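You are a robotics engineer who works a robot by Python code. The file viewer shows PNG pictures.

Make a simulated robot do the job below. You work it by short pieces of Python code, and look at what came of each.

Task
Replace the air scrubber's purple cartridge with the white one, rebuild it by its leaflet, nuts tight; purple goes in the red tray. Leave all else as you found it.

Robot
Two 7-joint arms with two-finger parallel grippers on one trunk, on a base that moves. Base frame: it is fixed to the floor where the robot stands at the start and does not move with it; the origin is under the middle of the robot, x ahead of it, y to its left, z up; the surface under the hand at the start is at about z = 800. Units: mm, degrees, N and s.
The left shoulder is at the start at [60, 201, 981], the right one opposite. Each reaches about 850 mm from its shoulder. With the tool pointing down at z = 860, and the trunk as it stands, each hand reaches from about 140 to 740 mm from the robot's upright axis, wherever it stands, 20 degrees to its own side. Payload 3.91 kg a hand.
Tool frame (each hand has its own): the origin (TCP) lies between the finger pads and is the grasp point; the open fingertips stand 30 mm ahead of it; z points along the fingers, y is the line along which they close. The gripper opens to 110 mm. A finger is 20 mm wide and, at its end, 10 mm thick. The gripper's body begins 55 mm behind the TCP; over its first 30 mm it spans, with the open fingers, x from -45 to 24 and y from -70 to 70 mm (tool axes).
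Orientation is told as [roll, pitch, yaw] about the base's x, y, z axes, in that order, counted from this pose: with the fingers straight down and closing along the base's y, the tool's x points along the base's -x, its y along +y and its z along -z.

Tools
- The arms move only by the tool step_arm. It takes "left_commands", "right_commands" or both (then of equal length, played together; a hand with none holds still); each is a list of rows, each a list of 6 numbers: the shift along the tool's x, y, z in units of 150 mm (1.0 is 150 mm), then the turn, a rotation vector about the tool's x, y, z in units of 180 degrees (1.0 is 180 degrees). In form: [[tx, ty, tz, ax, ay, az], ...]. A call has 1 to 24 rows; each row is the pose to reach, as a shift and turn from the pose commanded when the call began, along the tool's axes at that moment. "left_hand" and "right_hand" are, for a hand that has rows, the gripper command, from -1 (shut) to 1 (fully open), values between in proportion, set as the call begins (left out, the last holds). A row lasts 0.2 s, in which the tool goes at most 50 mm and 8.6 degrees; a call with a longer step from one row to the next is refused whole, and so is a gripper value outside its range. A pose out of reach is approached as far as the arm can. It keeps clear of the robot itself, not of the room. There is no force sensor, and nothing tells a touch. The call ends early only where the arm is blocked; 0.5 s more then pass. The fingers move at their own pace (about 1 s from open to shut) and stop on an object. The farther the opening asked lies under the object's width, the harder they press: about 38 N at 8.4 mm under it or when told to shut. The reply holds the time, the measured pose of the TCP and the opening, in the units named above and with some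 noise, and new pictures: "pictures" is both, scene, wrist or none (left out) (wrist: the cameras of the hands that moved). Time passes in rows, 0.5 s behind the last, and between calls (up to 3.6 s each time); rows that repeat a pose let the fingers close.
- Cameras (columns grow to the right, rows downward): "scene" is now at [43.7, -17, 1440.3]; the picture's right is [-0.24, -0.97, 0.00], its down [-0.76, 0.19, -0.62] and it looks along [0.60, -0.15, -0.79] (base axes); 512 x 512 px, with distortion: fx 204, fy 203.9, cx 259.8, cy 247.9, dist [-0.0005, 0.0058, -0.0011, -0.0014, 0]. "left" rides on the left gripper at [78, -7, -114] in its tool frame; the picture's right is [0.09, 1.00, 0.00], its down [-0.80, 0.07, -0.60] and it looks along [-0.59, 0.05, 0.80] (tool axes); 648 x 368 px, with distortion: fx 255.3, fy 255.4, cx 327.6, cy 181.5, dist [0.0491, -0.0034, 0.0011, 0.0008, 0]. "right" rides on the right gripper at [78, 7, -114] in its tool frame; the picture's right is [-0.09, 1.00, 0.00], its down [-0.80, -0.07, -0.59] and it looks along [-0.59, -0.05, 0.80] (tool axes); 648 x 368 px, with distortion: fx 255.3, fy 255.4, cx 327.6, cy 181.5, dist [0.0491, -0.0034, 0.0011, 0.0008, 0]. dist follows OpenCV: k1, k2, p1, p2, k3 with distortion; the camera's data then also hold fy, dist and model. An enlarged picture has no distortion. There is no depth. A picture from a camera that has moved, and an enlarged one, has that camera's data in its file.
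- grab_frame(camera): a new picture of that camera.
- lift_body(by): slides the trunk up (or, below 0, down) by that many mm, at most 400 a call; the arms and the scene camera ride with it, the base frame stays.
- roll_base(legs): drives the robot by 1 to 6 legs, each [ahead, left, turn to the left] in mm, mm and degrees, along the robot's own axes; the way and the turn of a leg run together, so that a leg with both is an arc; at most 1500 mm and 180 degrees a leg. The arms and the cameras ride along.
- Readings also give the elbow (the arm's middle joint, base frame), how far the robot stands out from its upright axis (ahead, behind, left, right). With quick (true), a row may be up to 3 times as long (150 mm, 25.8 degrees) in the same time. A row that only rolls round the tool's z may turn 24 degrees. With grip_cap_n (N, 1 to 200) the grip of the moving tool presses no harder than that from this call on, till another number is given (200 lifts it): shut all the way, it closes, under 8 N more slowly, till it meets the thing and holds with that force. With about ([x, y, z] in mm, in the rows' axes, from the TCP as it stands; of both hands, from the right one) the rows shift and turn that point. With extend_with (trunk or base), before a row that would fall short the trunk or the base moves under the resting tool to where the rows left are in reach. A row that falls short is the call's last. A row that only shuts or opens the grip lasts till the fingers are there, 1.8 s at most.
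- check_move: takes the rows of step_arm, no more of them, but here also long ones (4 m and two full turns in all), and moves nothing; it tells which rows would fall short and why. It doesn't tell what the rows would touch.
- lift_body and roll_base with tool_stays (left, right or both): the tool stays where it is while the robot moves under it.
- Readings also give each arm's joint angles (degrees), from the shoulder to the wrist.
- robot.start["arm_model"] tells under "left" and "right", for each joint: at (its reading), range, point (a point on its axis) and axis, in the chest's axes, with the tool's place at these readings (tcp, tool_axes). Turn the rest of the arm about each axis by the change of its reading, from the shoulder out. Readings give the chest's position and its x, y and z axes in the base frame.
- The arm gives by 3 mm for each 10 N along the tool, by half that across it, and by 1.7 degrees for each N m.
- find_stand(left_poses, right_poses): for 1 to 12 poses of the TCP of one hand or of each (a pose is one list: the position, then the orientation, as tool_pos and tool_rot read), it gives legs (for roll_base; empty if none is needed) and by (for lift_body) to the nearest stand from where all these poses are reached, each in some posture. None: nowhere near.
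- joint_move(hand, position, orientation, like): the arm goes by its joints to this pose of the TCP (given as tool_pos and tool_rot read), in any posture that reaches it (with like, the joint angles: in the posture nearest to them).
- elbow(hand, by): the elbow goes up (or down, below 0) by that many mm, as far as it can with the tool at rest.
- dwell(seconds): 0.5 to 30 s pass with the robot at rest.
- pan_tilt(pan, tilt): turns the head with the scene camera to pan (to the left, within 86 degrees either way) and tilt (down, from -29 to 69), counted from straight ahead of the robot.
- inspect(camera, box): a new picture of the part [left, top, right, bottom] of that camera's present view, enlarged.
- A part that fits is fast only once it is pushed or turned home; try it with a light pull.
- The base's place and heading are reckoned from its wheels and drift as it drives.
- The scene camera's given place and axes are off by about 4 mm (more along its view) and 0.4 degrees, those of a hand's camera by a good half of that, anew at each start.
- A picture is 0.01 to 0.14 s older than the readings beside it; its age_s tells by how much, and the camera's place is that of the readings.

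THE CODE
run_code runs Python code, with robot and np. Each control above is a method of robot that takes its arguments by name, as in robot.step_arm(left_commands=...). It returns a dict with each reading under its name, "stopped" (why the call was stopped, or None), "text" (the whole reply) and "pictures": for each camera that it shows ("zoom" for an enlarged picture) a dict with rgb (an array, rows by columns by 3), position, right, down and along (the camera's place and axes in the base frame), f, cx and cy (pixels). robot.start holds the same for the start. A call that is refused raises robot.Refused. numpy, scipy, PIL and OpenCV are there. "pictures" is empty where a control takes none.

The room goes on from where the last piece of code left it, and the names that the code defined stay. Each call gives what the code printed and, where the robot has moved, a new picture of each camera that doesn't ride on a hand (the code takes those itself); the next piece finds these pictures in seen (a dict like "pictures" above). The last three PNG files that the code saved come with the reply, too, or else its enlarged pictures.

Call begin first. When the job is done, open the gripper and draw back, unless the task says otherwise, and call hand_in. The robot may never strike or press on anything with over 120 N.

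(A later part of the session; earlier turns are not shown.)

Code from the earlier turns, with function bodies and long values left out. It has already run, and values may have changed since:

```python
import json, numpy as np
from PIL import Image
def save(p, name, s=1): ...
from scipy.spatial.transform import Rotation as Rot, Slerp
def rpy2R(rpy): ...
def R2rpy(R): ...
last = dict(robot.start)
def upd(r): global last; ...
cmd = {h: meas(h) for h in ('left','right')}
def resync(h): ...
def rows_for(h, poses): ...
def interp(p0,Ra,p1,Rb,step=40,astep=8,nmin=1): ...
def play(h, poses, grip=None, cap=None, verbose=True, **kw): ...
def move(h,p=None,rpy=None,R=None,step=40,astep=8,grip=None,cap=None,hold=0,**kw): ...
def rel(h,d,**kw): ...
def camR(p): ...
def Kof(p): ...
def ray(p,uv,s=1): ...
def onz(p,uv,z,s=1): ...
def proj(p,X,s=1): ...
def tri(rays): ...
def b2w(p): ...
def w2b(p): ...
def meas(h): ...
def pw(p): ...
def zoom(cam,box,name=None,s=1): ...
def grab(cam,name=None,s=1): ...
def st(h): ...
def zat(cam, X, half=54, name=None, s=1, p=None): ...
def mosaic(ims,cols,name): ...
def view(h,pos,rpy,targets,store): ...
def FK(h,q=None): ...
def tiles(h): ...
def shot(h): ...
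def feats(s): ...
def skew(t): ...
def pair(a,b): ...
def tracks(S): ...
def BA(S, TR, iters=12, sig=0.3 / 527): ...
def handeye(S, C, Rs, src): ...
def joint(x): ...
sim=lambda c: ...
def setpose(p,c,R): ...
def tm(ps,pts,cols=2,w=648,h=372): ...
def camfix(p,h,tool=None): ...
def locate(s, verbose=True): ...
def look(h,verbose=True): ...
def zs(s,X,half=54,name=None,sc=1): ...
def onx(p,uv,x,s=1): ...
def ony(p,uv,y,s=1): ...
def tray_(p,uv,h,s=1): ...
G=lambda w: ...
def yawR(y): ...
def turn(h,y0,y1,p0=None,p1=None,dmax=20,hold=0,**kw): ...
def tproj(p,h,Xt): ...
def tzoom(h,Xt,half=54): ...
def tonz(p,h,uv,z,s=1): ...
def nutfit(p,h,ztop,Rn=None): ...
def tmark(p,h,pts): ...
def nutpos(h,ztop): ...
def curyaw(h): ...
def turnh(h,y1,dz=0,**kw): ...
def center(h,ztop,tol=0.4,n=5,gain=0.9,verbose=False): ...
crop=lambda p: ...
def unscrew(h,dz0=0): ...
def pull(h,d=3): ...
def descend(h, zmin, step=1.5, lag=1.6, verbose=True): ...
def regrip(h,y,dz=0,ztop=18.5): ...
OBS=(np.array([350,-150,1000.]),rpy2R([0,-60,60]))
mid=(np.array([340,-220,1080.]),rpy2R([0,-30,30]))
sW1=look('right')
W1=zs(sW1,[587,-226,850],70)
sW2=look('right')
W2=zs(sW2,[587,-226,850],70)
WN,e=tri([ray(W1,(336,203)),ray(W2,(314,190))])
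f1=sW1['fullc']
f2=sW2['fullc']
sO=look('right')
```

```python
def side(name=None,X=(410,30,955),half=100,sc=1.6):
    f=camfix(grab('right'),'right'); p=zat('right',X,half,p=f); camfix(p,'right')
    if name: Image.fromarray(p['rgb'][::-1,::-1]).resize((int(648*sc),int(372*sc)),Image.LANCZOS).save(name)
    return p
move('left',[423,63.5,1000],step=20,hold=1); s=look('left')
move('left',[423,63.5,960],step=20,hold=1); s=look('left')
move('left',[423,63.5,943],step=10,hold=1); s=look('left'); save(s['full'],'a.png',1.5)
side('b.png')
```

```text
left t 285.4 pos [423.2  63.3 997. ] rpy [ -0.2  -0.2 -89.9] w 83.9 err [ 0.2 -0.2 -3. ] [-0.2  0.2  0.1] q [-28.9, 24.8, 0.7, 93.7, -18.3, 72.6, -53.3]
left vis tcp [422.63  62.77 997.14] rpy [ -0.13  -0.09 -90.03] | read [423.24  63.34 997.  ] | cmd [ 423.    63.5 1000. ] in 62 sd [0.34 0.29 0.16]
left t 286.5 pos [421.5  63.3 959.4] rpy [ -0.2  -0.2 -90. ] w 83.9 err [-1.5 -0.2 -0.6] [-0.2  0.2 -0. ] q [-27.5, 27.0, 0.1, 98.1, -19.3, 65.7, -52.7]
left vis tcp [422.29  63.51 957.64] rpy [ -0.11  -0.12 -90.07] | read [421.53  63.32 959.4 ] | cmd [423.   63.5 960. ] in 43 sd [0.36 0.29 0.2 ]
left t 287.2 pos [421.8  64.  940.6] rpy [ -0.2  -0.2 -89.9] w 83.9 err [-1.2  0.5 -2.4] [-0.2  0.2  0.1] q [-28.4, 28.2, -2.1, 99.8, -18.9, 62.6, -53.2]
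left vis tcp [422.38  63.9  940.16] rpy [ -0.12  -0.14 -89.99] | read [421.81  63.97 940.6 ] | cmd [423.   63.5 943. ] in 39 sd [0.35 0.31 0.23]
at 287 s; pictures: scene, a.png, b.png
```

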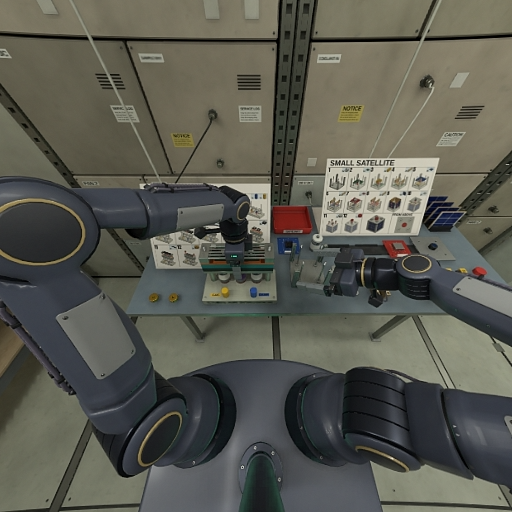

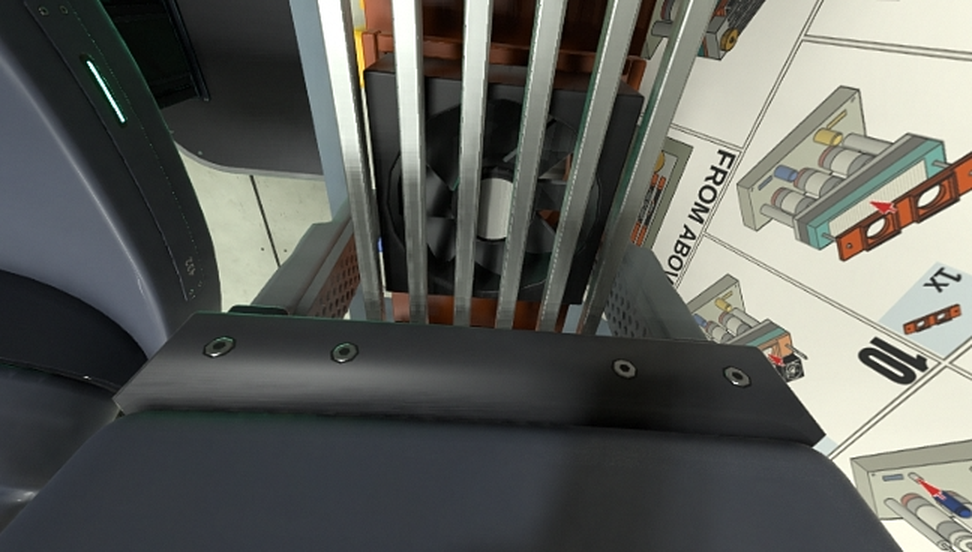

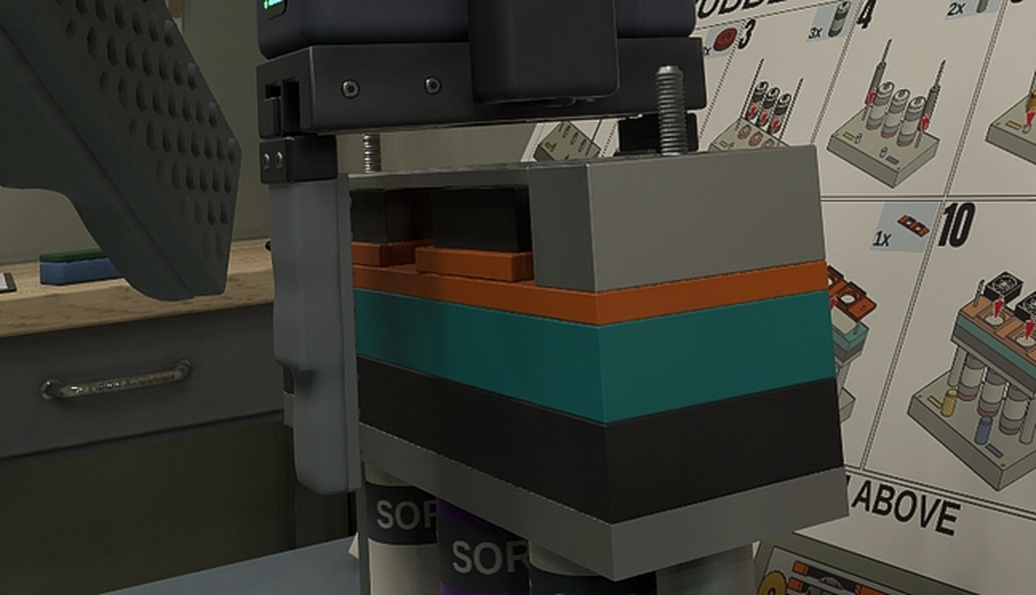

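```python
move('left',[422.6,63.6,938.3],R=rpy2R([0.1,0.1,-90.05]),hold=1,grip=G(64)); s=look('left')
move('left',grip=-1,hold=5); sG=look('left'); print(sG['fk']); ims=[side()['rgb'][::-1,::-1]]
for i in range(3):
    rel('left',[0,0,2],hold=1); s=look('left'); print(s['fk']); ims.append(side()['rgb'][::-1,::-1])
mosaic(ims,2,'a.png')
```

```text
left t 288.1 pos [422.5  63.  936.3] rpy [ -0.2  -0.2 -89.9] w 63.9 err [-0.1 -0.6 -2. ] [-0.3  0.3  0.1] q [-28.3, 28.8, -2.2, 100.0, -19.0, 61.9, -53.1]
left vis tcp [422.88  63.79 935.44] rpy [ -0.14  -0.14 -89.94] | read [422.53  62.96 936.3 ] | cmd [422.6  63.6 938.3] in 25 sd [0.38 0.31 0.26]
left t 289.9 pos [422.   63.1 936.7] rpy [  0.    0.  -90.1] w 55.9 err [-0.6 -0.5 -1.6] [-0.1  0.1 -0. ] q [-28.4, 28.6, -2.2, 100.2, -19.2, 61.7, -52.9]
left vis tcp [422.46  63.9  935.78] rpy [  0.04  -0.01 -90.  ] | read [421.95  63.06 936.7 ] | cmd [422.6  63.6 938.3] in 29 sd [0.37 0.32 0.24]
[422.38  64.11 932.82]
left t 290.4 pos [421.5  64.4 936.9] rpy [ -0.1   0.  -90.1] w 55.9 err [-1.1  0.8 -3.4] [-0.1  0.2 -0. ] q [-28.4, 28.6, -2.2, 100.2, -19.1, 61.9, -52.9]
left vis tcp [422.34  63.76 935.92] rpy [ -0.06  -0.08 -90.06] | read [421.54  64.4  936.9 ] | cmd [422.6  63.6 940.3] in 33 sd [0.37 0.31 0.25]
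[421.5   63.19 933.3 ]
left t 291.1 pos [421.4  63.1 940.2] rpy [ -0.1   0.  -90.2] w 55.9 err [-1.2 -0.5 -2.1] [-0.1  0.2 -0.1] q [-28.5, 28.4, -2.1, 100.0, -19.1, 62.3, -52.9]
left vis tcp [421.67  63.93 938.75] rpy [ -0.07   0.02 -90.12] | read [421.42  63.06 940.2 ] | cmd [422.6  63.6 942.3] in 32 sd [0.36 0.33 0.27]
[421.43  62.83 935.91]
left t 291.6 pos [421.3  64.3 940.9] rpy [ -0.1   0.  -90.1] w 55.9 err [-1.3  0.7 -3.4] [-0.1  0.2 -0. ] q [-28.5, 28.2, -2.1, 99.9, -19.1, 62.5, -53.0]
left vis tcp [422.02  64.05 940.06] rpy [  0.01   0.04 -90.07] | read [421.26  64.29 940.9 ] | cmd [422.6  63.6 944.3] in 31 sd [0.39 0.33 0.26]
[421.73  63.4  937.63]
at 292 s; pictures: scene, a.png
```

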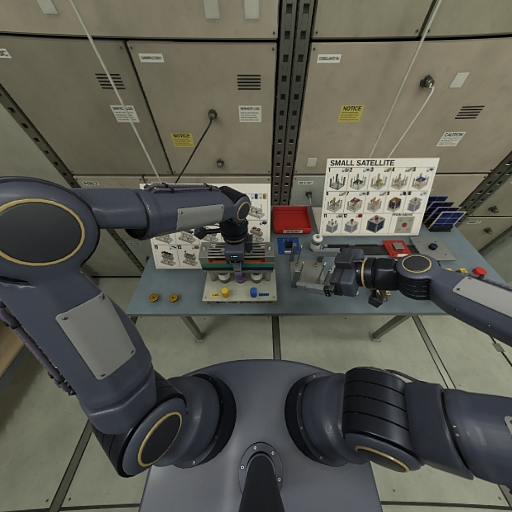

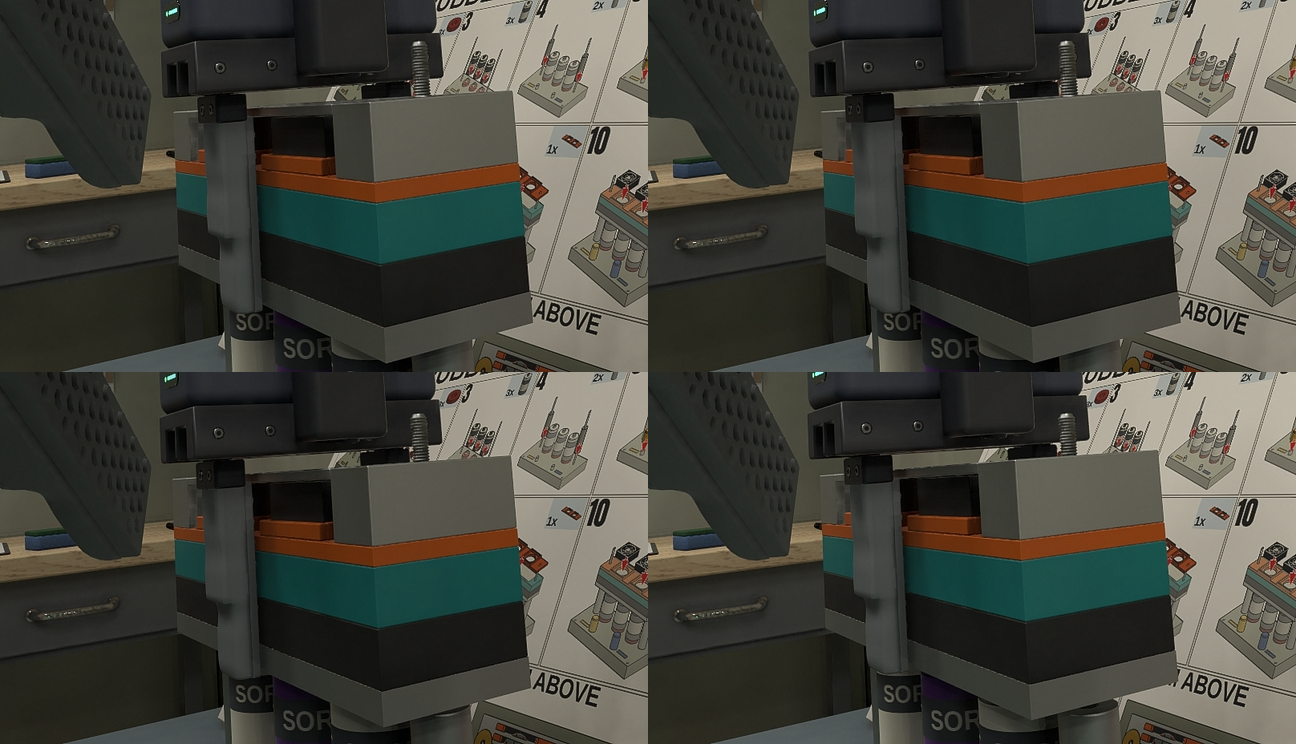

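```python
rel('left',[0,0,15],step=3,hold=1); s=look('left'); a1=side(X=(400,64,935),half=54); b1=side(X=(410,-35,945),half=70)
upd(robot.dwell(seconds=30)); upd(robot.dwell(seconds=30)); st('left'); s=look('left'); a2=side(X=(400,64,935),half=54); b2=side(X=(410,-35,945),half=70)
mosaic([p['rgb'][::-1,::-1] for p in (a1,a2,b1,b2)],2,'a.png')
```

```text
left t 292.9 pos [422.5  64.5 957.1] rpy [ -0.1   0.  -90.2] w 55.9 err [-0.1  0.9 -2.2] [-0.1  0.2 -0.1] q [-28.9, 27.0, -1.7, 98.2, -18.7, 65.5, -53.3]
left vis tcp [422.39  64.33 956.96] rpy [ -0.08  -0.01 -90.15] | read [422.45  64.54 957.1 ] | cmd [422.6  63.6 959.3] in 41 sd [0.39 0.3  0.22]
left t 352.9 pos [422.6  64.5 956.9] rpy [ -0.1   0.  -90.1] w 55.9 err [-0.   0.9 -2.4] [-0.1  0.2 -0. ] q [-28.9, 27.0, -1.7, 98.3, -18.7, 65.5, -53.3]
left vis tcp [422.41  64.2  956.91] rpy [ -0.08  -0.02 -90.05] | read [422.58  64.48 956.9 ] | cmd [422.6  63.6 959.3] in 42 sd [0.4  0.31 0.22]
at 353 s; pictures: scene, a.png
```

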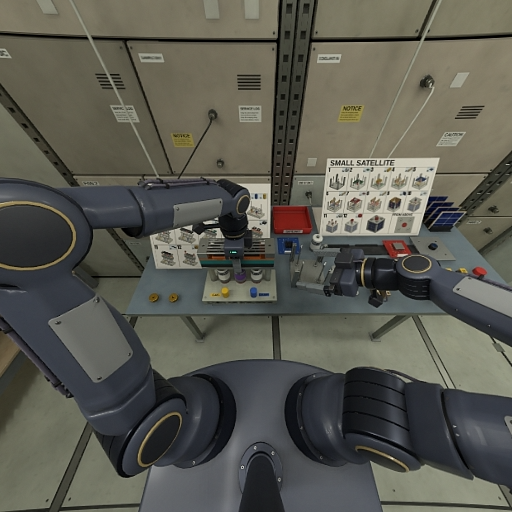

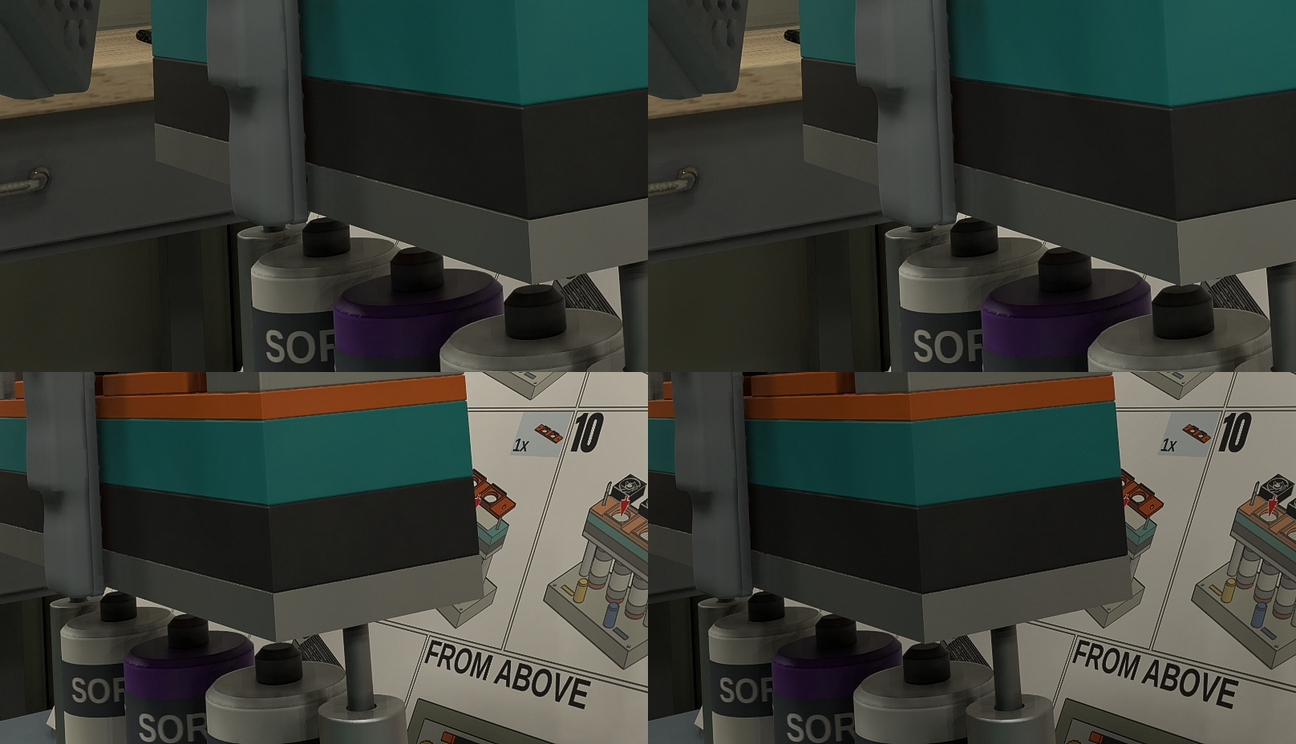

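```python
PATH=[]; ims=[]
for z in (975,990,1005,1018,1028,1040):
    move('left',[422.6,63.6,z],step=3,hold=1,verbose=False); s=look('left'); PATH.append(s); print('  fk',s['fk'],last['left_width'],last['left_joint angles'])
    if z>=1018:
        ims.append(side(X=(421.7,-28,1003),half=54)['rgb'][::-1,::-1])
        f=camfix(grab('right'),'right'); s['side']=side(X=(421.7,-28,1003),half=54)
ims.append(side(X=(410,30,1010),half=110)['rgb'][::-1,::-1])
mosaic(ims,2,'a.png')
```

```text
left vis tcp [422.74  63.71 972.15] rpy [ -0.07   0.03 -90.08] | read [422.65  63.75 973.5 ] | cmd [422.6  63.6 975. ] in 39 sd [0.4  0.32 0.22]
  fk [422.    62.48 970.24] 55.9 [-29.4, 26.0, -1.3, 96.6, -18.4, 68.2, -53.4]
left vis tcp [421.92  64.29 987.91] rpy [ -0.13  -0.08 -90.08] | read [421.41  64.45 988.2 ] | cmd [422.6  63.6 990. ] in 18 sd [0.43 0.41 0.24]
  fk [420.9   62.95 985.3 ] 55.9 [-29.8, 24.9, -1.0, 95.2, -18.1, 70.8, -53.6]
left vis tcp [ 421.77   63.84 1002.19] rpy [ -0.08   0.03 -90.05] | read [ 421.29   63.66 1002.9 ] | cmd [ 422.6   63.6 1005. ] in 22 sd [0.41 0.36 0.23]
  fk [421.38  62.4  999.82] 55.9 [-30.2, 24.3, -0.7, 93.3, -17.8, 73.4, -53.7]
left vis tcp [ 422.59   64.08 1015.5 ] rpy [ -0.09   0.03 -90.08] | read [ 422.98   63.45 1016.6 ] | cmd [ 422.6   63.6 1018. ] in 29 sd [0.39 0.36 0.31]
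  fk [ 421.96   62.56 1013.03] 55.9 [-30.4, 23.7, -0.4, 91.6, -17.6, 75.7, -54.0]
left vis tcp [ 422.01   64.19 1025.66] rpy [ -0.09  -0.02 -90.1 ] | read [ 421.67   64.34 1026.9 ] | cmd [ 422.6   63.6 1028. ] in 31 sd [0.41 0.37 0.33]
  fk [ 421.51   62.48 1022.58] 55.9 [-30.7, 23.3, -0.2, 90.4, -17.5, 77.4, -54.1]
left vis tcp [ 422.53   64.84 1037.58] rpy [ -0.1   -0.08 -90.12] | read [ 421.83   65.04 1037.9 ] | cmd [ 422.6   63.6 1040. ] in 33 sd [0.44 0.37 0.35]
  fk [ 422.25   63.54 1035.19] 55.9 [-30.9, 22.8, 0.0, 88.7, -17.4, 79.5, -54.3]
at 361 s; pictures: scene, a.png
```

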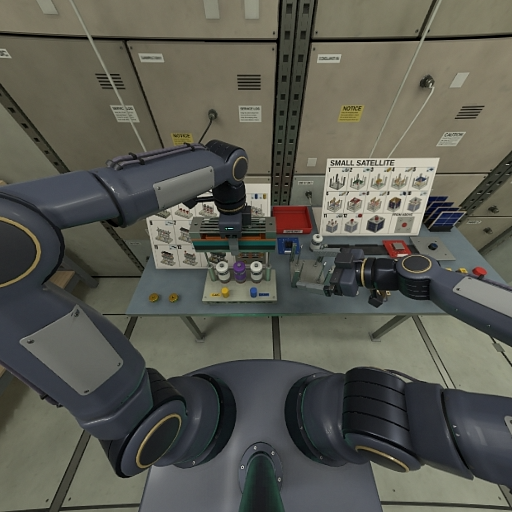

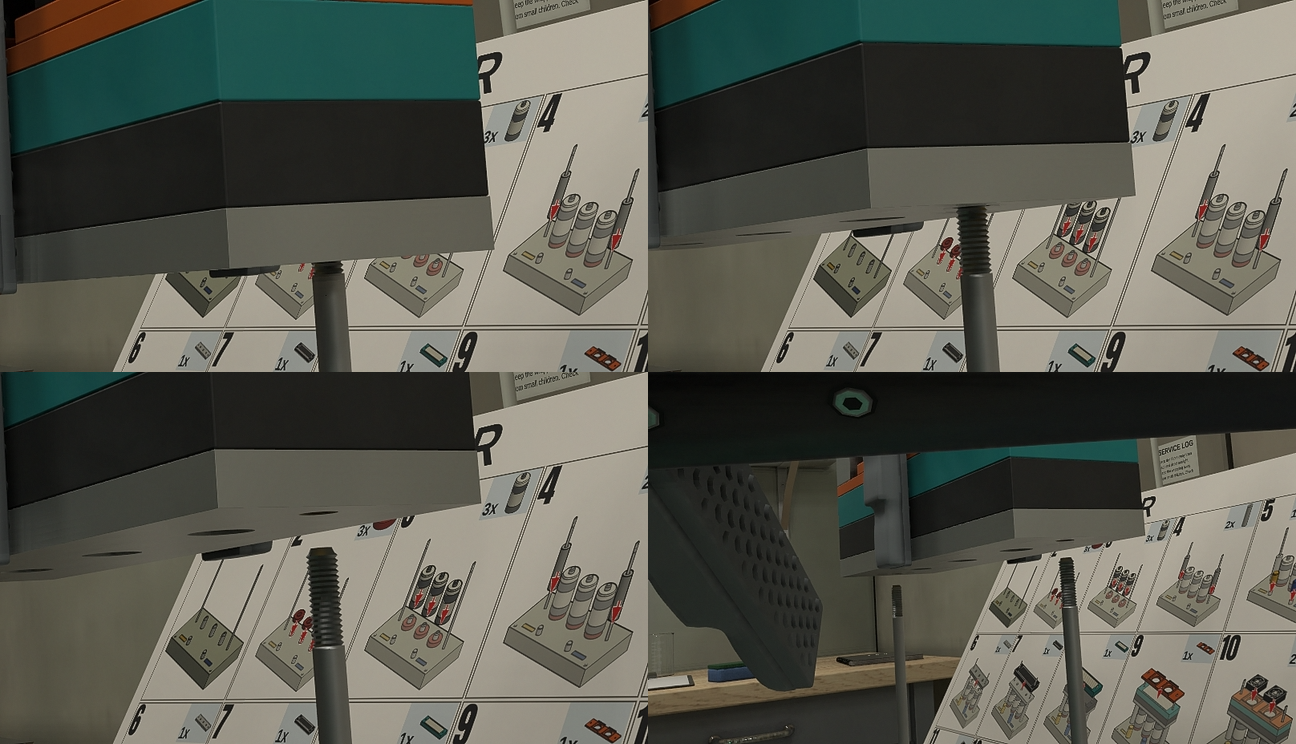

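```python
def smooth(h,p1,vmax=10,R1=None,hold=1,**kw):
    p0,Ra=cmd[h]; p1=np.array(p1,float); d=np.linalg.norm(p1-p0)
    if R1 is None: R1=Ra
    rv=Rot.from_matrix(Ra.T@R1).as_rotvec()
    n=int(max(2,np.ceil(1.57*d/vmax),np.ceil(1.57*np.degrees(np.linalg.norm(rv))/6)))
    ps=[(p0+(p1-p0)*s,Ra@Rot.from_rotvec(rv*s).as_matrix()) for s in (1-np.cos(np.pi*np.arange(1,n+1)/n))/2]
    ps+=[ps[-1]]*hold
    assert len(ps)<=24, len(ps)
    r=upd(robot.step_arm(**{h+'_commands':rows_for(h,ps)},**kw)); cmd[h]=(p1,R1)
    if r['stopped']: print('STOPPED',r['stopped']); print(r['text']); resync(h)
    st(h); return r
smooth('left',[422.6,63.6,1062],vmax=5)
smooth('left',[422.6,315,1062],vmax=18)
move('right',[350,-150,1085]); move('right',[380,-120,1090],[0,0,90])
move('right',[422,40,1085],[0,0,90],grip=G(64)); move('right',[423,62,1050],[0,0,90],hold=2)
s=look('right'); sP=s; save(s['full'],'a.png',1.6); P1=zs(s,[422,64,905],60,'b.png',1.5)
```

```text
left t 362.7 pos [ 423.    65.2 1061. ] rpy [ -0.1   0.  -90.1] w 55.9 err [ 0.4  1.6 -1. ] [-0.1  0.2 -0. ] q [-31.5, 22.3, 0.4, 85.4, -17.1, 83.5, -54.5]
left t 368.0 pos [ 421.8  316.3 1060.1] rpy [ -0.1   0.  -90.1] w 55.9 err [-0.8  1.3 -1.9] [-0.1  0.2 -0. ] q [-7.5, 9.0, -10.7, 86.9, -18.5, 83.6, -91.2]
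right t 369.8 pos [ 347.9 -147.2 1082.6] rpy [ -0.2 -60.1  60.1] w 110.3 err [-2.1  2.8 -2.4] [ 0.  -0.1 -0.1] q [-51.1, -24.9, -41.9, 125.2, 18.4, 42.2, -68.7]
right t 372.1 pos [ 377.4 -119.1 1088.3] rpy [-0.1 -0.1 90. ] w 110.3 err [-2.6  0.9 -1.7] [ 0.1 -0.1 -0. ] q [-52.2, 11.4, -26.3, 92.5, -12.9, 86.0, -62.2]
right t 374.2 pos [ 420.1   41.8 1083. ] rpy [ 0.  0. 90.] w 64.2 err [-1.9  1.8 -2. ] [0. 0. 0.] q [-55.9, 34.9, -22.2, 71.3, -3.6, 87.7, -53.3]
right t 375.1 pos [ 421.4   63.5 1047.3] rpy [ 0.  0. 90.] w 64.2 err [-1.6  1.5 -2.7] [0. 0. 0.] q [-56.0, 38.2, -21.1, 73.6, -2.9, 82.5, -51.6]
right vis tcp [ 420.73   63.71 1048.72] rpy [-0.04 -0.1  89.96] | read [ 421.36   63.47 1047.3 ] | cmd [ 423.   62. 1050.] in 107 sd [0.29 0.28 0.15]
at 375 s; pictures: scene, a.png, b.png
```

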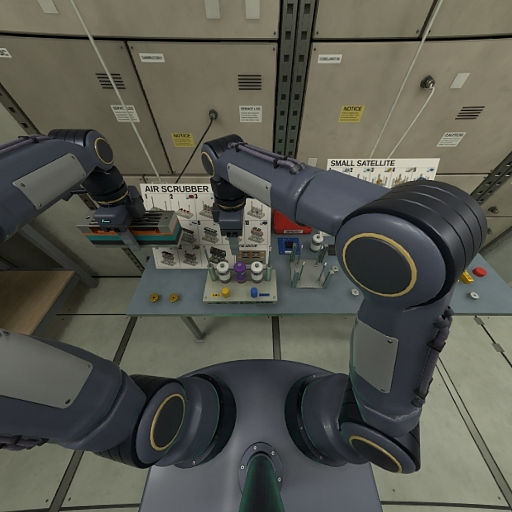

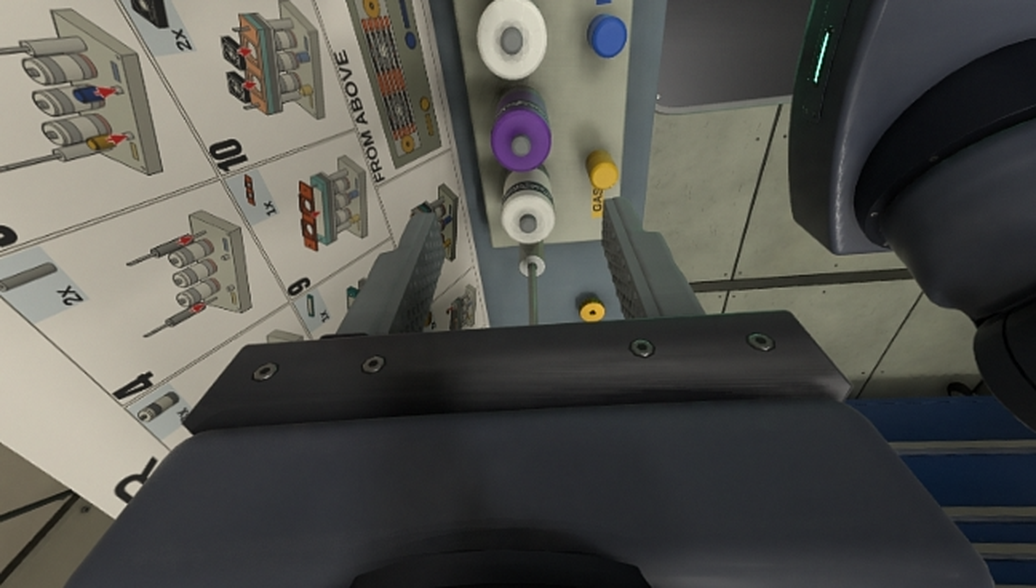

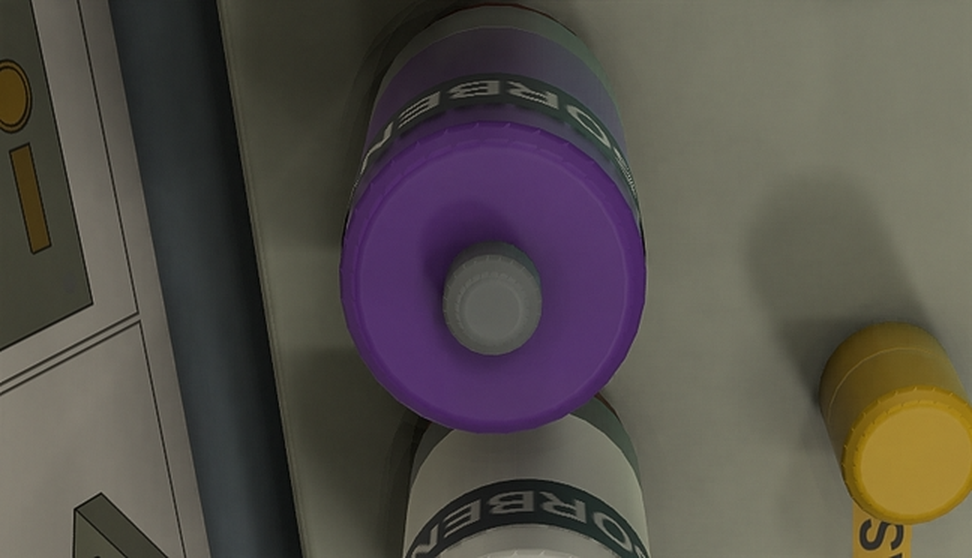

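```python
print(onz(P1,(491,311),915,1.5),onz(P1,(341,278),905,1.5),onz(P1,(646,278),905,1.5))
move('right',[424,62,960],step=20,hold=1); s=look('right'); P2=zs(s,[422,64,905],60); 
move('right',[424,62,928],step=10,hold=1); s=look('right'); P3=zs(s,[422,64,905],60); sP3=s
q=tzoom('right',[0,0,15],60)
mosaic([P2['rgb'],tmark(q,'right',[[0,0,926-915]]),s['full']['rgb']],2,'a.png')
zoom('scene',[200,200,300,300],'b.png',1.6)
```

```text
[421.94  64.23 915.  ] [440.41  61.74 905.  ] [402.84  65.05 905.  ]
right t 376.6 pos [423.1  64.2 959.4] rpy [ 0.  -0.1 90. ] w 64.2 err [-0.9  2.2 -0.6] [ 0.1 -0.   0. ] q [-54.6, 42.3, -21.7, 84.4, -1.7, 67.4, -52.5]
right vis tcp [421.89  63.71 959.08] rpy [-0.02 -0.12 89.97] | read [423.14  64.16 959.4 ] | cmd [424.  62. 960.] in 60 sd [0.31 0.28 0.17]
right t 377.8 pos [421.   63.4 926.4] rpy [ 0.  0. 90.] w 64.2 err [-3.   1.4 -1.6] [0. 0. 0.] q [-53.4, 44.4, -21.1, 87.4, -1.6, 62.3, -52.6]
right vis tcp [421.86  63.42 926.66] rpy [-0.07 -0.01 89.91] | read [420.95  63.42 926.4 ] | cmd [424.  62. 928.] in 47 sd [0.32 0.29 0.2 ]
at 378 s; pictures: scene, a.png, b.png
```

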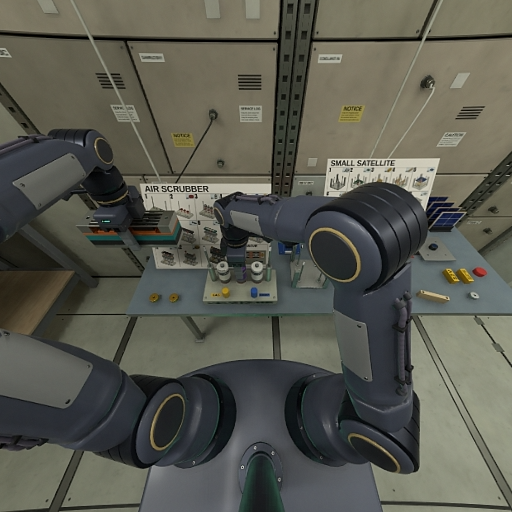

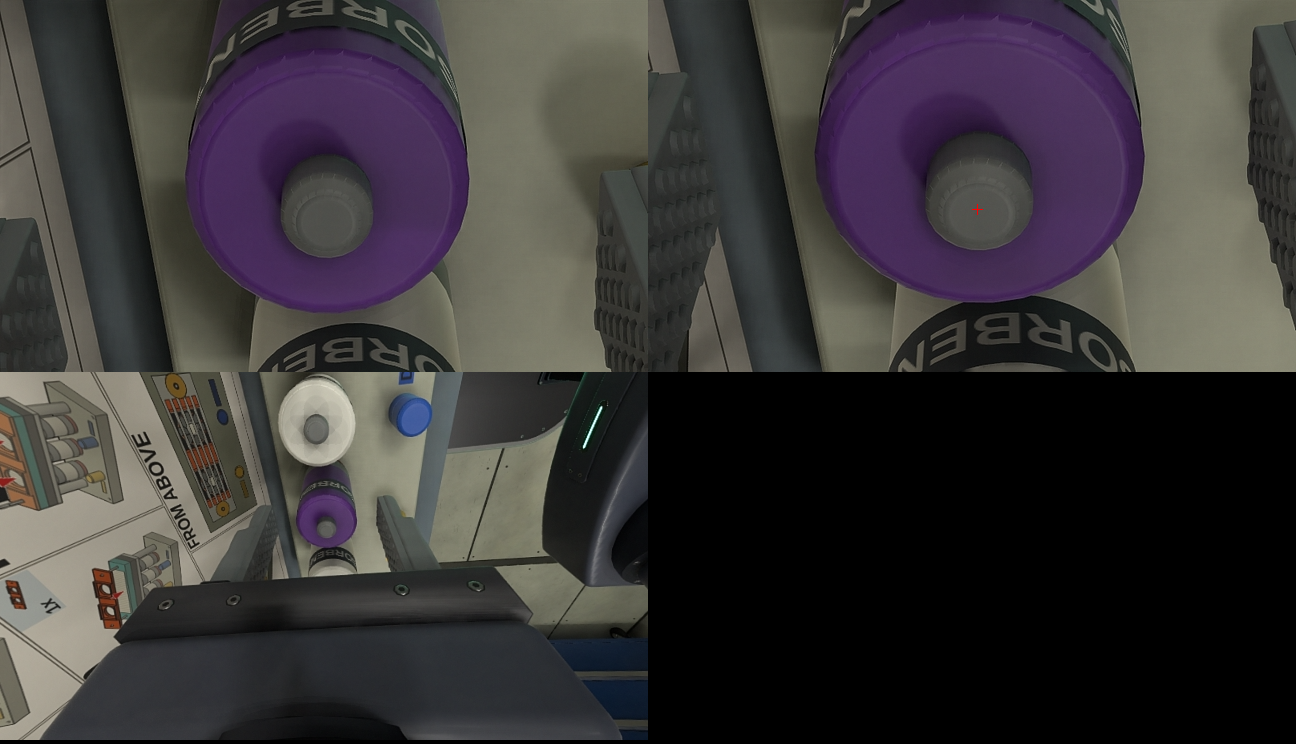

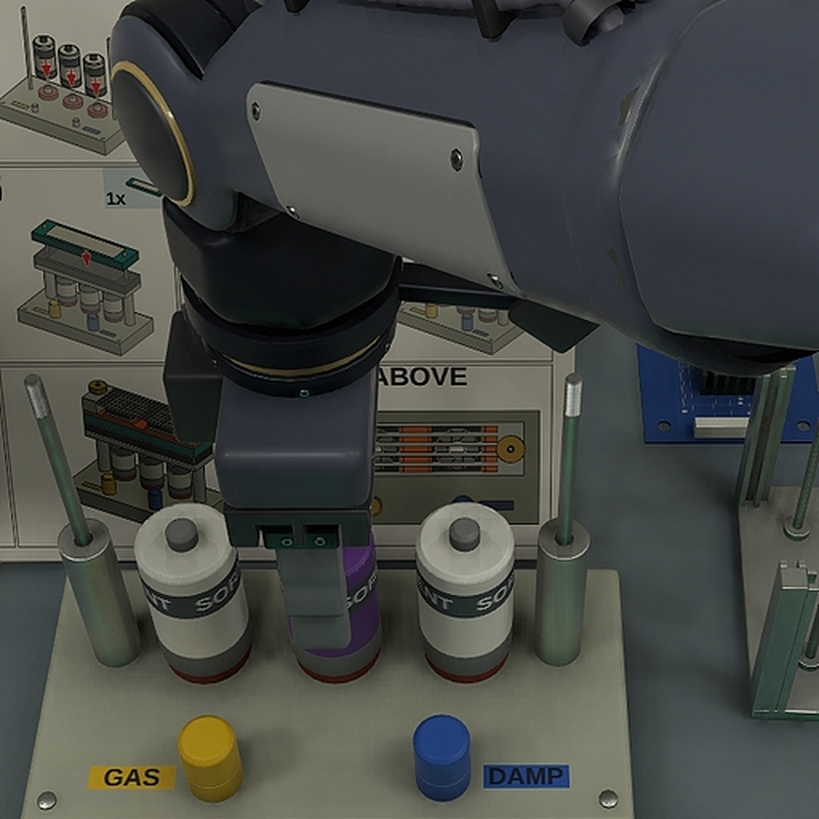

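```python
pz=zoom('scene',[200,200,300,300]); print('cam corner',onx(pz,(560,352),401,1.6),'rod tip',onx(pz,(575,377),422,1.6))
move('right',[424,62.3,917],step=10,hold=1); s=look('right')
move('right',grip=-1,cap=30,hold=5); sPG=look('right'); print(sPG['fk']); QP=tzoom('right',[0,0,5],60); ims=[QP['rgb']]
for i in range(4):
    rel('right',[0,0,2],hold=1,verbose=False); s=look('right'); print('  fk',s['fk'],last['right_width'])
ims.append(tzoom('right',[0,0,5],60)['rgb'])
mosaic(ims,2,'a.png'); zoom('scene',[200,220,285,305],'b.png',1.5)
```

```text
cam corner [ 401.    -21.8  1041.83] rod tip [ 422.    -28.8  1004.84]
right t 378.6 pos [423.5  63.2 914.5] rpy [-0.1 -0.1 90. ] w 64.2 err [-0.5  0.9 -2.5] [ 0.1 -0.1 -0. ] q [-52.9, 45.3, -20.9, 88.1, -1.6, 60.4, -52.7]
right vis tcp [422.64  63.23 915.06] rpy [-0.11 -0.09 89.95] | read [423.5   63.23 914.5 ] | cmd [424.   62.3 917. ] in 40 sd [0.32 0.3  0.2 ]
right t 381.0 pos [423.1  63.3 914.8] rpy [-0.3  0.3 90. ] w 37.1 err [-0.9  1.  -2.2] [-0.3 -0.3  0. ] q [-53.1, 45.3, -21.0, 88.2, -1.8, 60.4, -52.5]
right vis tcp [422.34  63.46 915.23] rpy [-0.33  0.22 89.93] | read [423.14  63.3  914.8 ] | cmd [424.   62.3 917. ] in 48 sd [0.32 0.3  0.24]
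[422.78  62.27 911.7 ]
right vis tcp [422.43  63.14 917.  ] rpy [-0.33  0.27 89.92] | read [423.76  63.11 916.7 ] | cmd [424.   62.3 919. ] in 46 sd [0.32 0.29 0.21]
  fk [422.47  62.33 913.03] 37.1
right vis tcp [421.55  64.09 919.53] rpy [-0.35  0.34 89.91] | read [421.22  63.84 918.9 ] | cmd [424.   62.3 921. ] in 46 sd [0.33 0.31 0.23]
  fk [421.86  62.9  915.43] 37.1
right vis tcp [421.48  63.97 921.84] rpy [-0.31  0.31 89.9 ] | read [421.79  63.74 921.7 ] | cmd [424.   62.3 923. ] in 41 sd [0.33 0.3  0.22]
  fk [422.04  62.67 917.83] 37.1
right vis tcp [421.35  63.8  923.71] rpy [-0.35  0.29 89.93] | read [421.68  63.49 922.2 ] | cmd [424.   62.3 925. ] in 44 sd [0.33 0.3  0.2 ]
  fk [421.61  62.88 919.92] 37.1
at 383 s; pictures: scene, a.png, b.png
```

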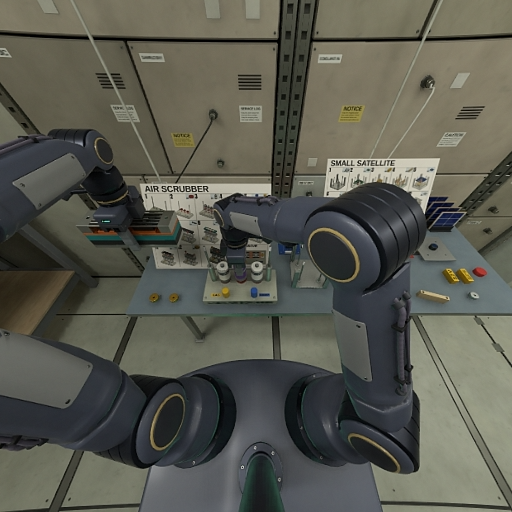

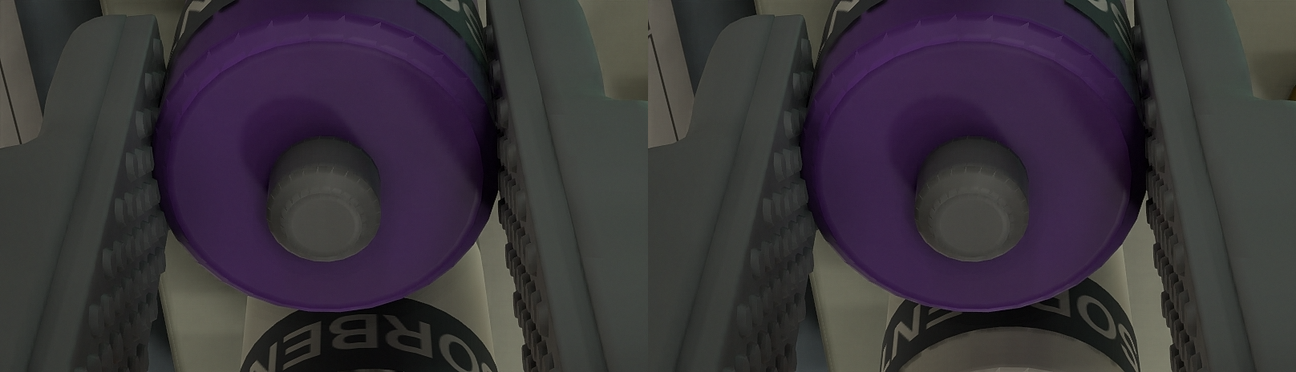

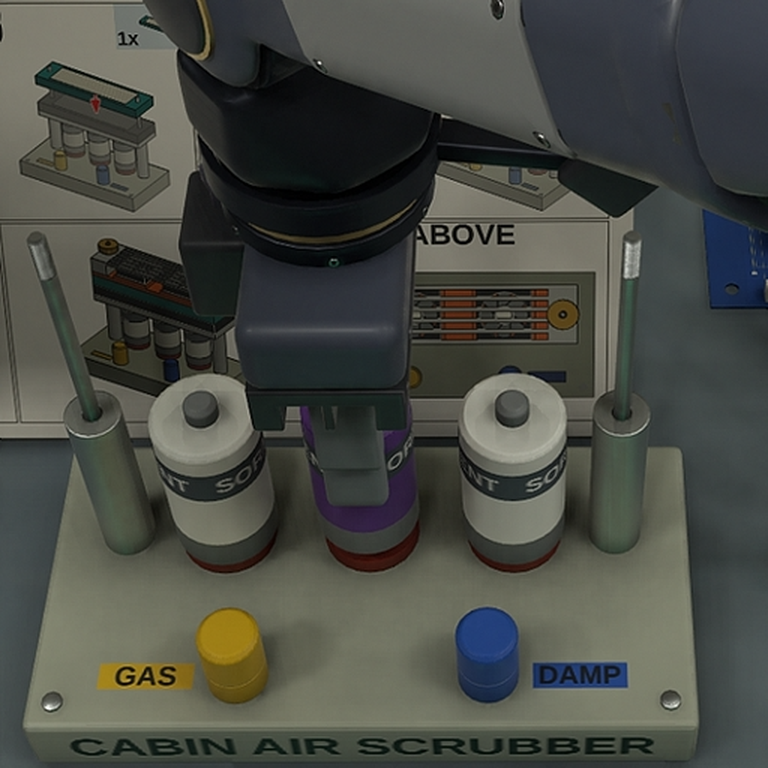

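```python
move('right',[424,62.3,945],step=4,hold=1); move('right',[424,62.3,1030],step=15,hold=1)
s=look('right'); sSp=s; SP1=zs(s,[422,64,842],54,'a.png',1.5)
move('right',[424,62.3,1112],step=20,hold=1)
zoom('scene',[200,220,285,305],'b.png',1.5)
Ry=yawR(90)
for y_ in (90,0):
    print(robot.check_move(right_commands=rows_for('right',[(np.array(p_,float),yawR(y_)) for p_ in ([450,-140,1100],[600,-145,1000],[650,-145,950],[700,-145,940],[700,-145,885])]))['text'])
```

```text
right t 384.8 pos [423.8  64.5 943.2] rpy [-0.3  0.3 90. ] w 37.1 err [-0.2  2.2 -1.8] [-0.3 -0.3  0. ] q [-53.8, 43.3, -20.9, 85.7, -2.3, 64.9, -52.0]
right t 386.5 pos [ 422.2   66.6 1029.7] rpy [-0.3  0.3 90. ] w 37.1 err [-1.8  4.3 -0.3] [-0.3 -0.3  0. ] q [-56.4, 39.1, -21.9, 76.1, -2.6, 79.2, -51.8]
right vis tcp [ 421.41   65.09 1029.36] rpy [-0.35  0.18 89.95] | read [ 422.19   66.58 1029.7 ] | cmd [ 424.    62.3 1030. ] in 87 sd [0.31 0.28 0.16]
right t 387.9 pos [ 422.6   64.3 1110.9] rpy [-0.3  0.3 90. ] w 37.1 err [-1.4  2.  -1.1] [-0.3 -0.3  0. ] q [-56.4, 38.2, -21.0, 62.0, -3.2, 94.0, -51.7]
right hand would fall short: row 4, 5 (row 4: joint 4 at its end (1 is at the shoulder); short by 11.0 mm and 0.0 degrees; another posture of the arm reaches the last pose; with extend_with the robot looks for a place from which the rows are in reach)
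right hand would fall short: row 4, 5 (row 4: joint 4 at its end (1 is at the shoulder); short by 11.0 mm and 0.0 degrees; another posture of the arm reaches the last pose; with extend_with the robot looks for a place from which the rows are in reach)
at 388 s; pictures: scene, a.png, b.png
```

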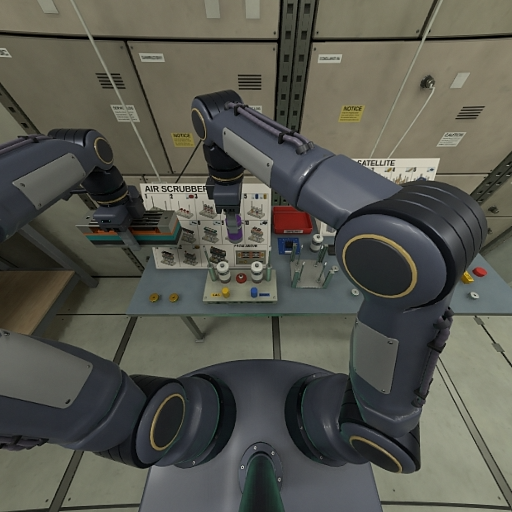

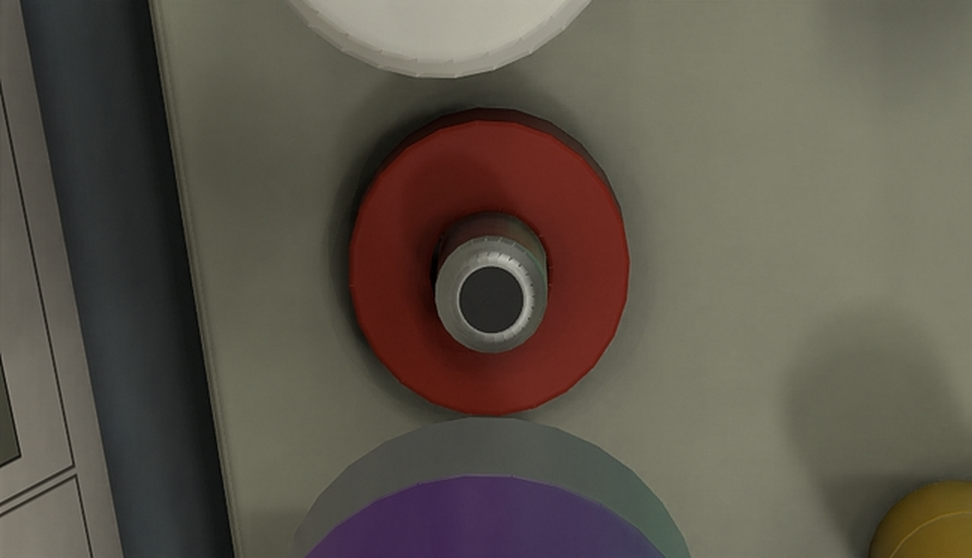

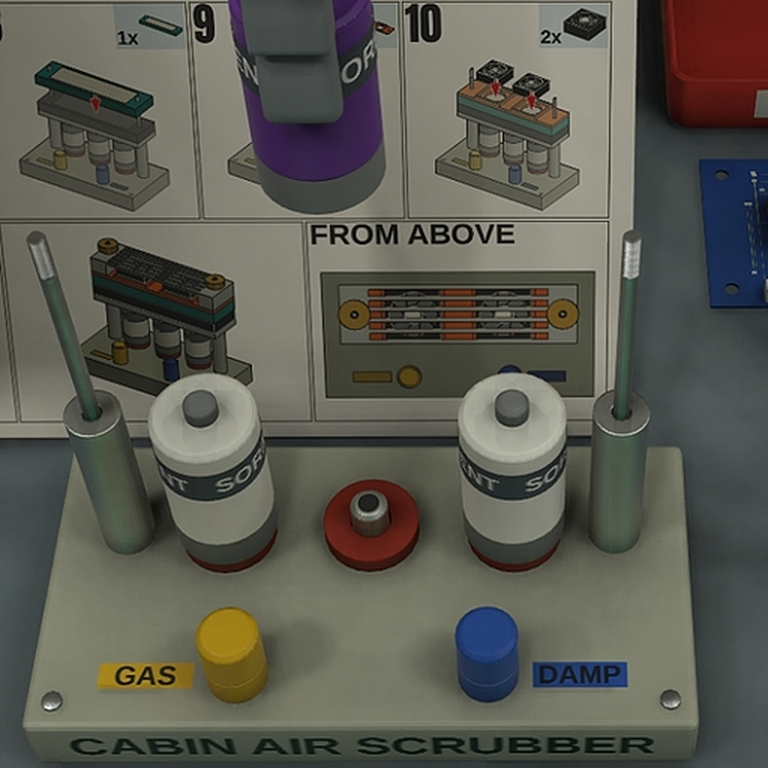

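```python
print('spigot',onz(SP1,(490,299),848,1.5),'seal',onz(SP1,(489,267),836,1.5))
way=[([450,-140,1110],[0,0,45]),([560,-143,1040],[0,-5,0]),([660,-143,965],[0,-12,0]),([703,-143,945],[0,-12,0]),([705,-143,900],[0,-6,0]),([705,-143,883],[0,-5,0])]
print(robot.check_move(right_commands=rows_for('right',[(np.array(p_,float),rpy2R(r_)) for p_,r_ in way]))['text'])
for p_,r_ in way[:3]: move('right',p_,r_,step=25,astep=6)
s=look('right'); save(s['full'],'a.png',1.5); sT=s
zoom('scene',[250,170,350,270],'b.png',1.5)
```

```text
spigot [421.85  64.49 848.  ] seal [422.    63.68 836.  ]
every row is in reach
right t 390.1 pos [ 447.2 -137.9 1108.2] rpy [-0.4  0.  45. ] w 37.1 err [-2.8  2.1 -1.8] [-0.3 -0.3  0. ] q [-49.0, 22.2, -35.9, 76.6, -7.0, 90.0, -30.1]
right t 392.3 pos [ 558.1 -143.8 1038.7] rpy [ 0.3 -5.1 -0. ] w 37.1 err [-1.9 -0.8 -1.3] [ 0.3 -0.1  0. ] q [-39.8, 40.2, -43.7, 65.6, 6.5, 79.1, 2.6]
right t 393.8 pos [ 657.3 -142.4  963.7] rpy [ -0.2 -12.2   0.1] w 37.1 err [-2.7  0.6 -1.3] [-0.2 -0.2  0.1] q [-28.6, 55.1, -41.0, 52.1, 12.5, 69.3, 0.1]
right vis tcp [ 657.07 -142.83  964.83] rpy [ -0.06 -12.26  -0.31] | read [ 657.26 -142.35  963.7 ] | cmd [ 660. -143.  965.] in 8 sd [0.45 0.47 0.37]
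at 394 s; pictures: scene, a.png, b.png
```

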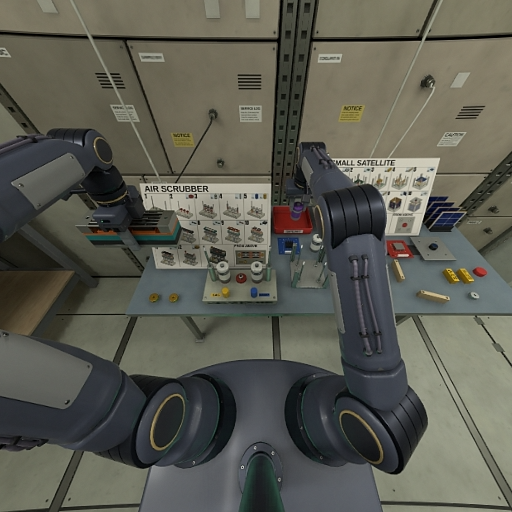

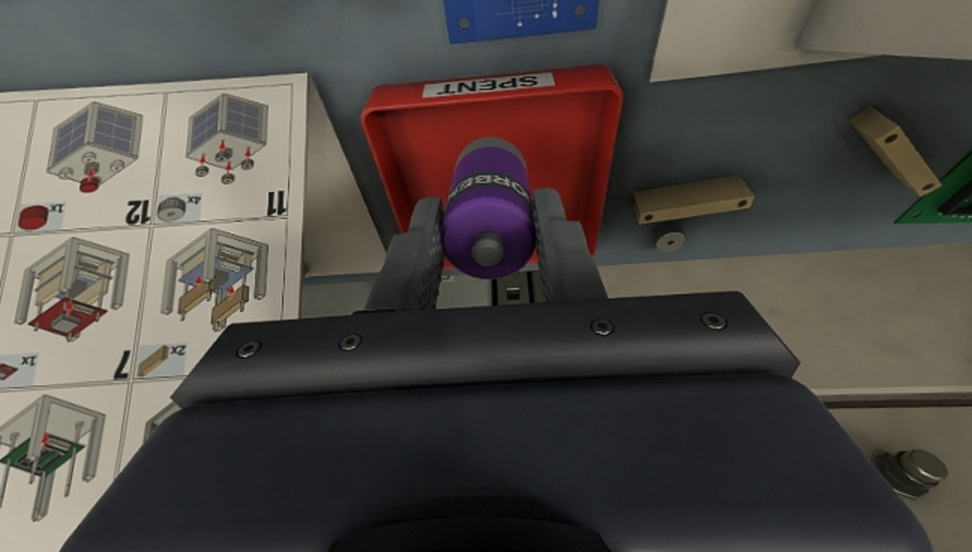

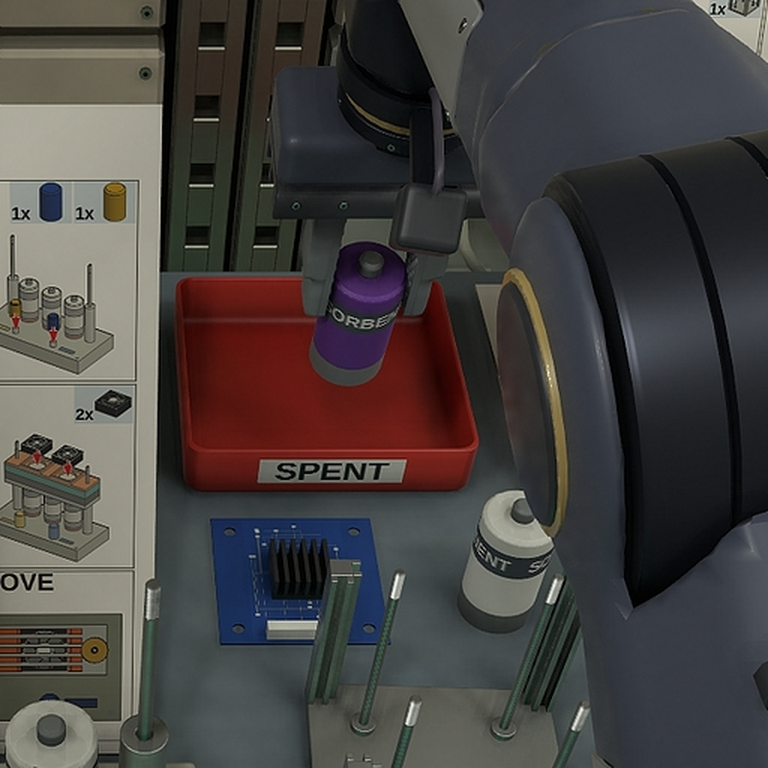

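```python
move('right',[700,-143,945],[0,-12,0],step=15)
move('right',[702,-143,900],[0,-5,0],step=10,astep=3,hold=1)
move('right',[702,-143,890],[0,-4,0],step=10,astep=3,hold=1)
print(descend('right',877))
s=look('right'); save(s['full'],'a.png',1.5)
zoom('scene',[250,170,350,270],'b.png',1.5)
```

```text
right t 394.9 pos [ 698.1 -142.5  942.2] rpy [ -0.2 -12.1   0.1] w 37.1 err [-1.9  0.5 -2.8] [-0.2 -0.1  0.1] q [-21.7, 63.7, -38.9, 36.5, 13.9, 74.5, 1.0]
right t 396.5 pos [ 701.2 -141.1  900.4] rpy [-0.1 -5.1 -0.1] w 37.1 err [-0.8  1.9  0.4] [-0.1 -0.1 -0.1] q [-15.9, 72.0, -37.0, 24.4, 14.6, 83.6, 2.1]
right t 397.1 pos [ 700.8 -142.4  889.2] rpy [-0.2 -4.2  0. ] w 37.1 err [-1.2  0.6 -0.8] [-0.2 -0.2 -0. ] q [-15.3, 73.3, -36.7, 23.5, 14.6, 83.9, 2.2]
  z cmd 890.0 read 889.2 fk 885.2 lag 0.0
  z cmd 888.5 read 887.7 fk 883.5 lag -0.1
  z cmd 887.0 read 885.8 fk 881.9 lag -0.3
  z cmd 885.5 read 884.9 fk 881.7 lag 0.7
  z cmd 884.0 read 883.9 fk 880.0 lag 0.8
  z cmd 882.5 read 880.1 fk 878.7 lag -0.2
  z cmd 881.0 read 880.0 fk 878.5 lag 1.1
  z cmd 879.5 read 880.0 fk 878.7 lag 2.7
True
right vis tcp [ 700.07 -142.03  881.58] rpy [-0.32 -4.15  0.07] | read [ 698.82 -140.82  880.  ] | cmd [ 702.  -143.   879.5] in 5 sd [0.35 0.32 0.3 ]
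at 401 s; pictures: scene, a.png, b.png
```

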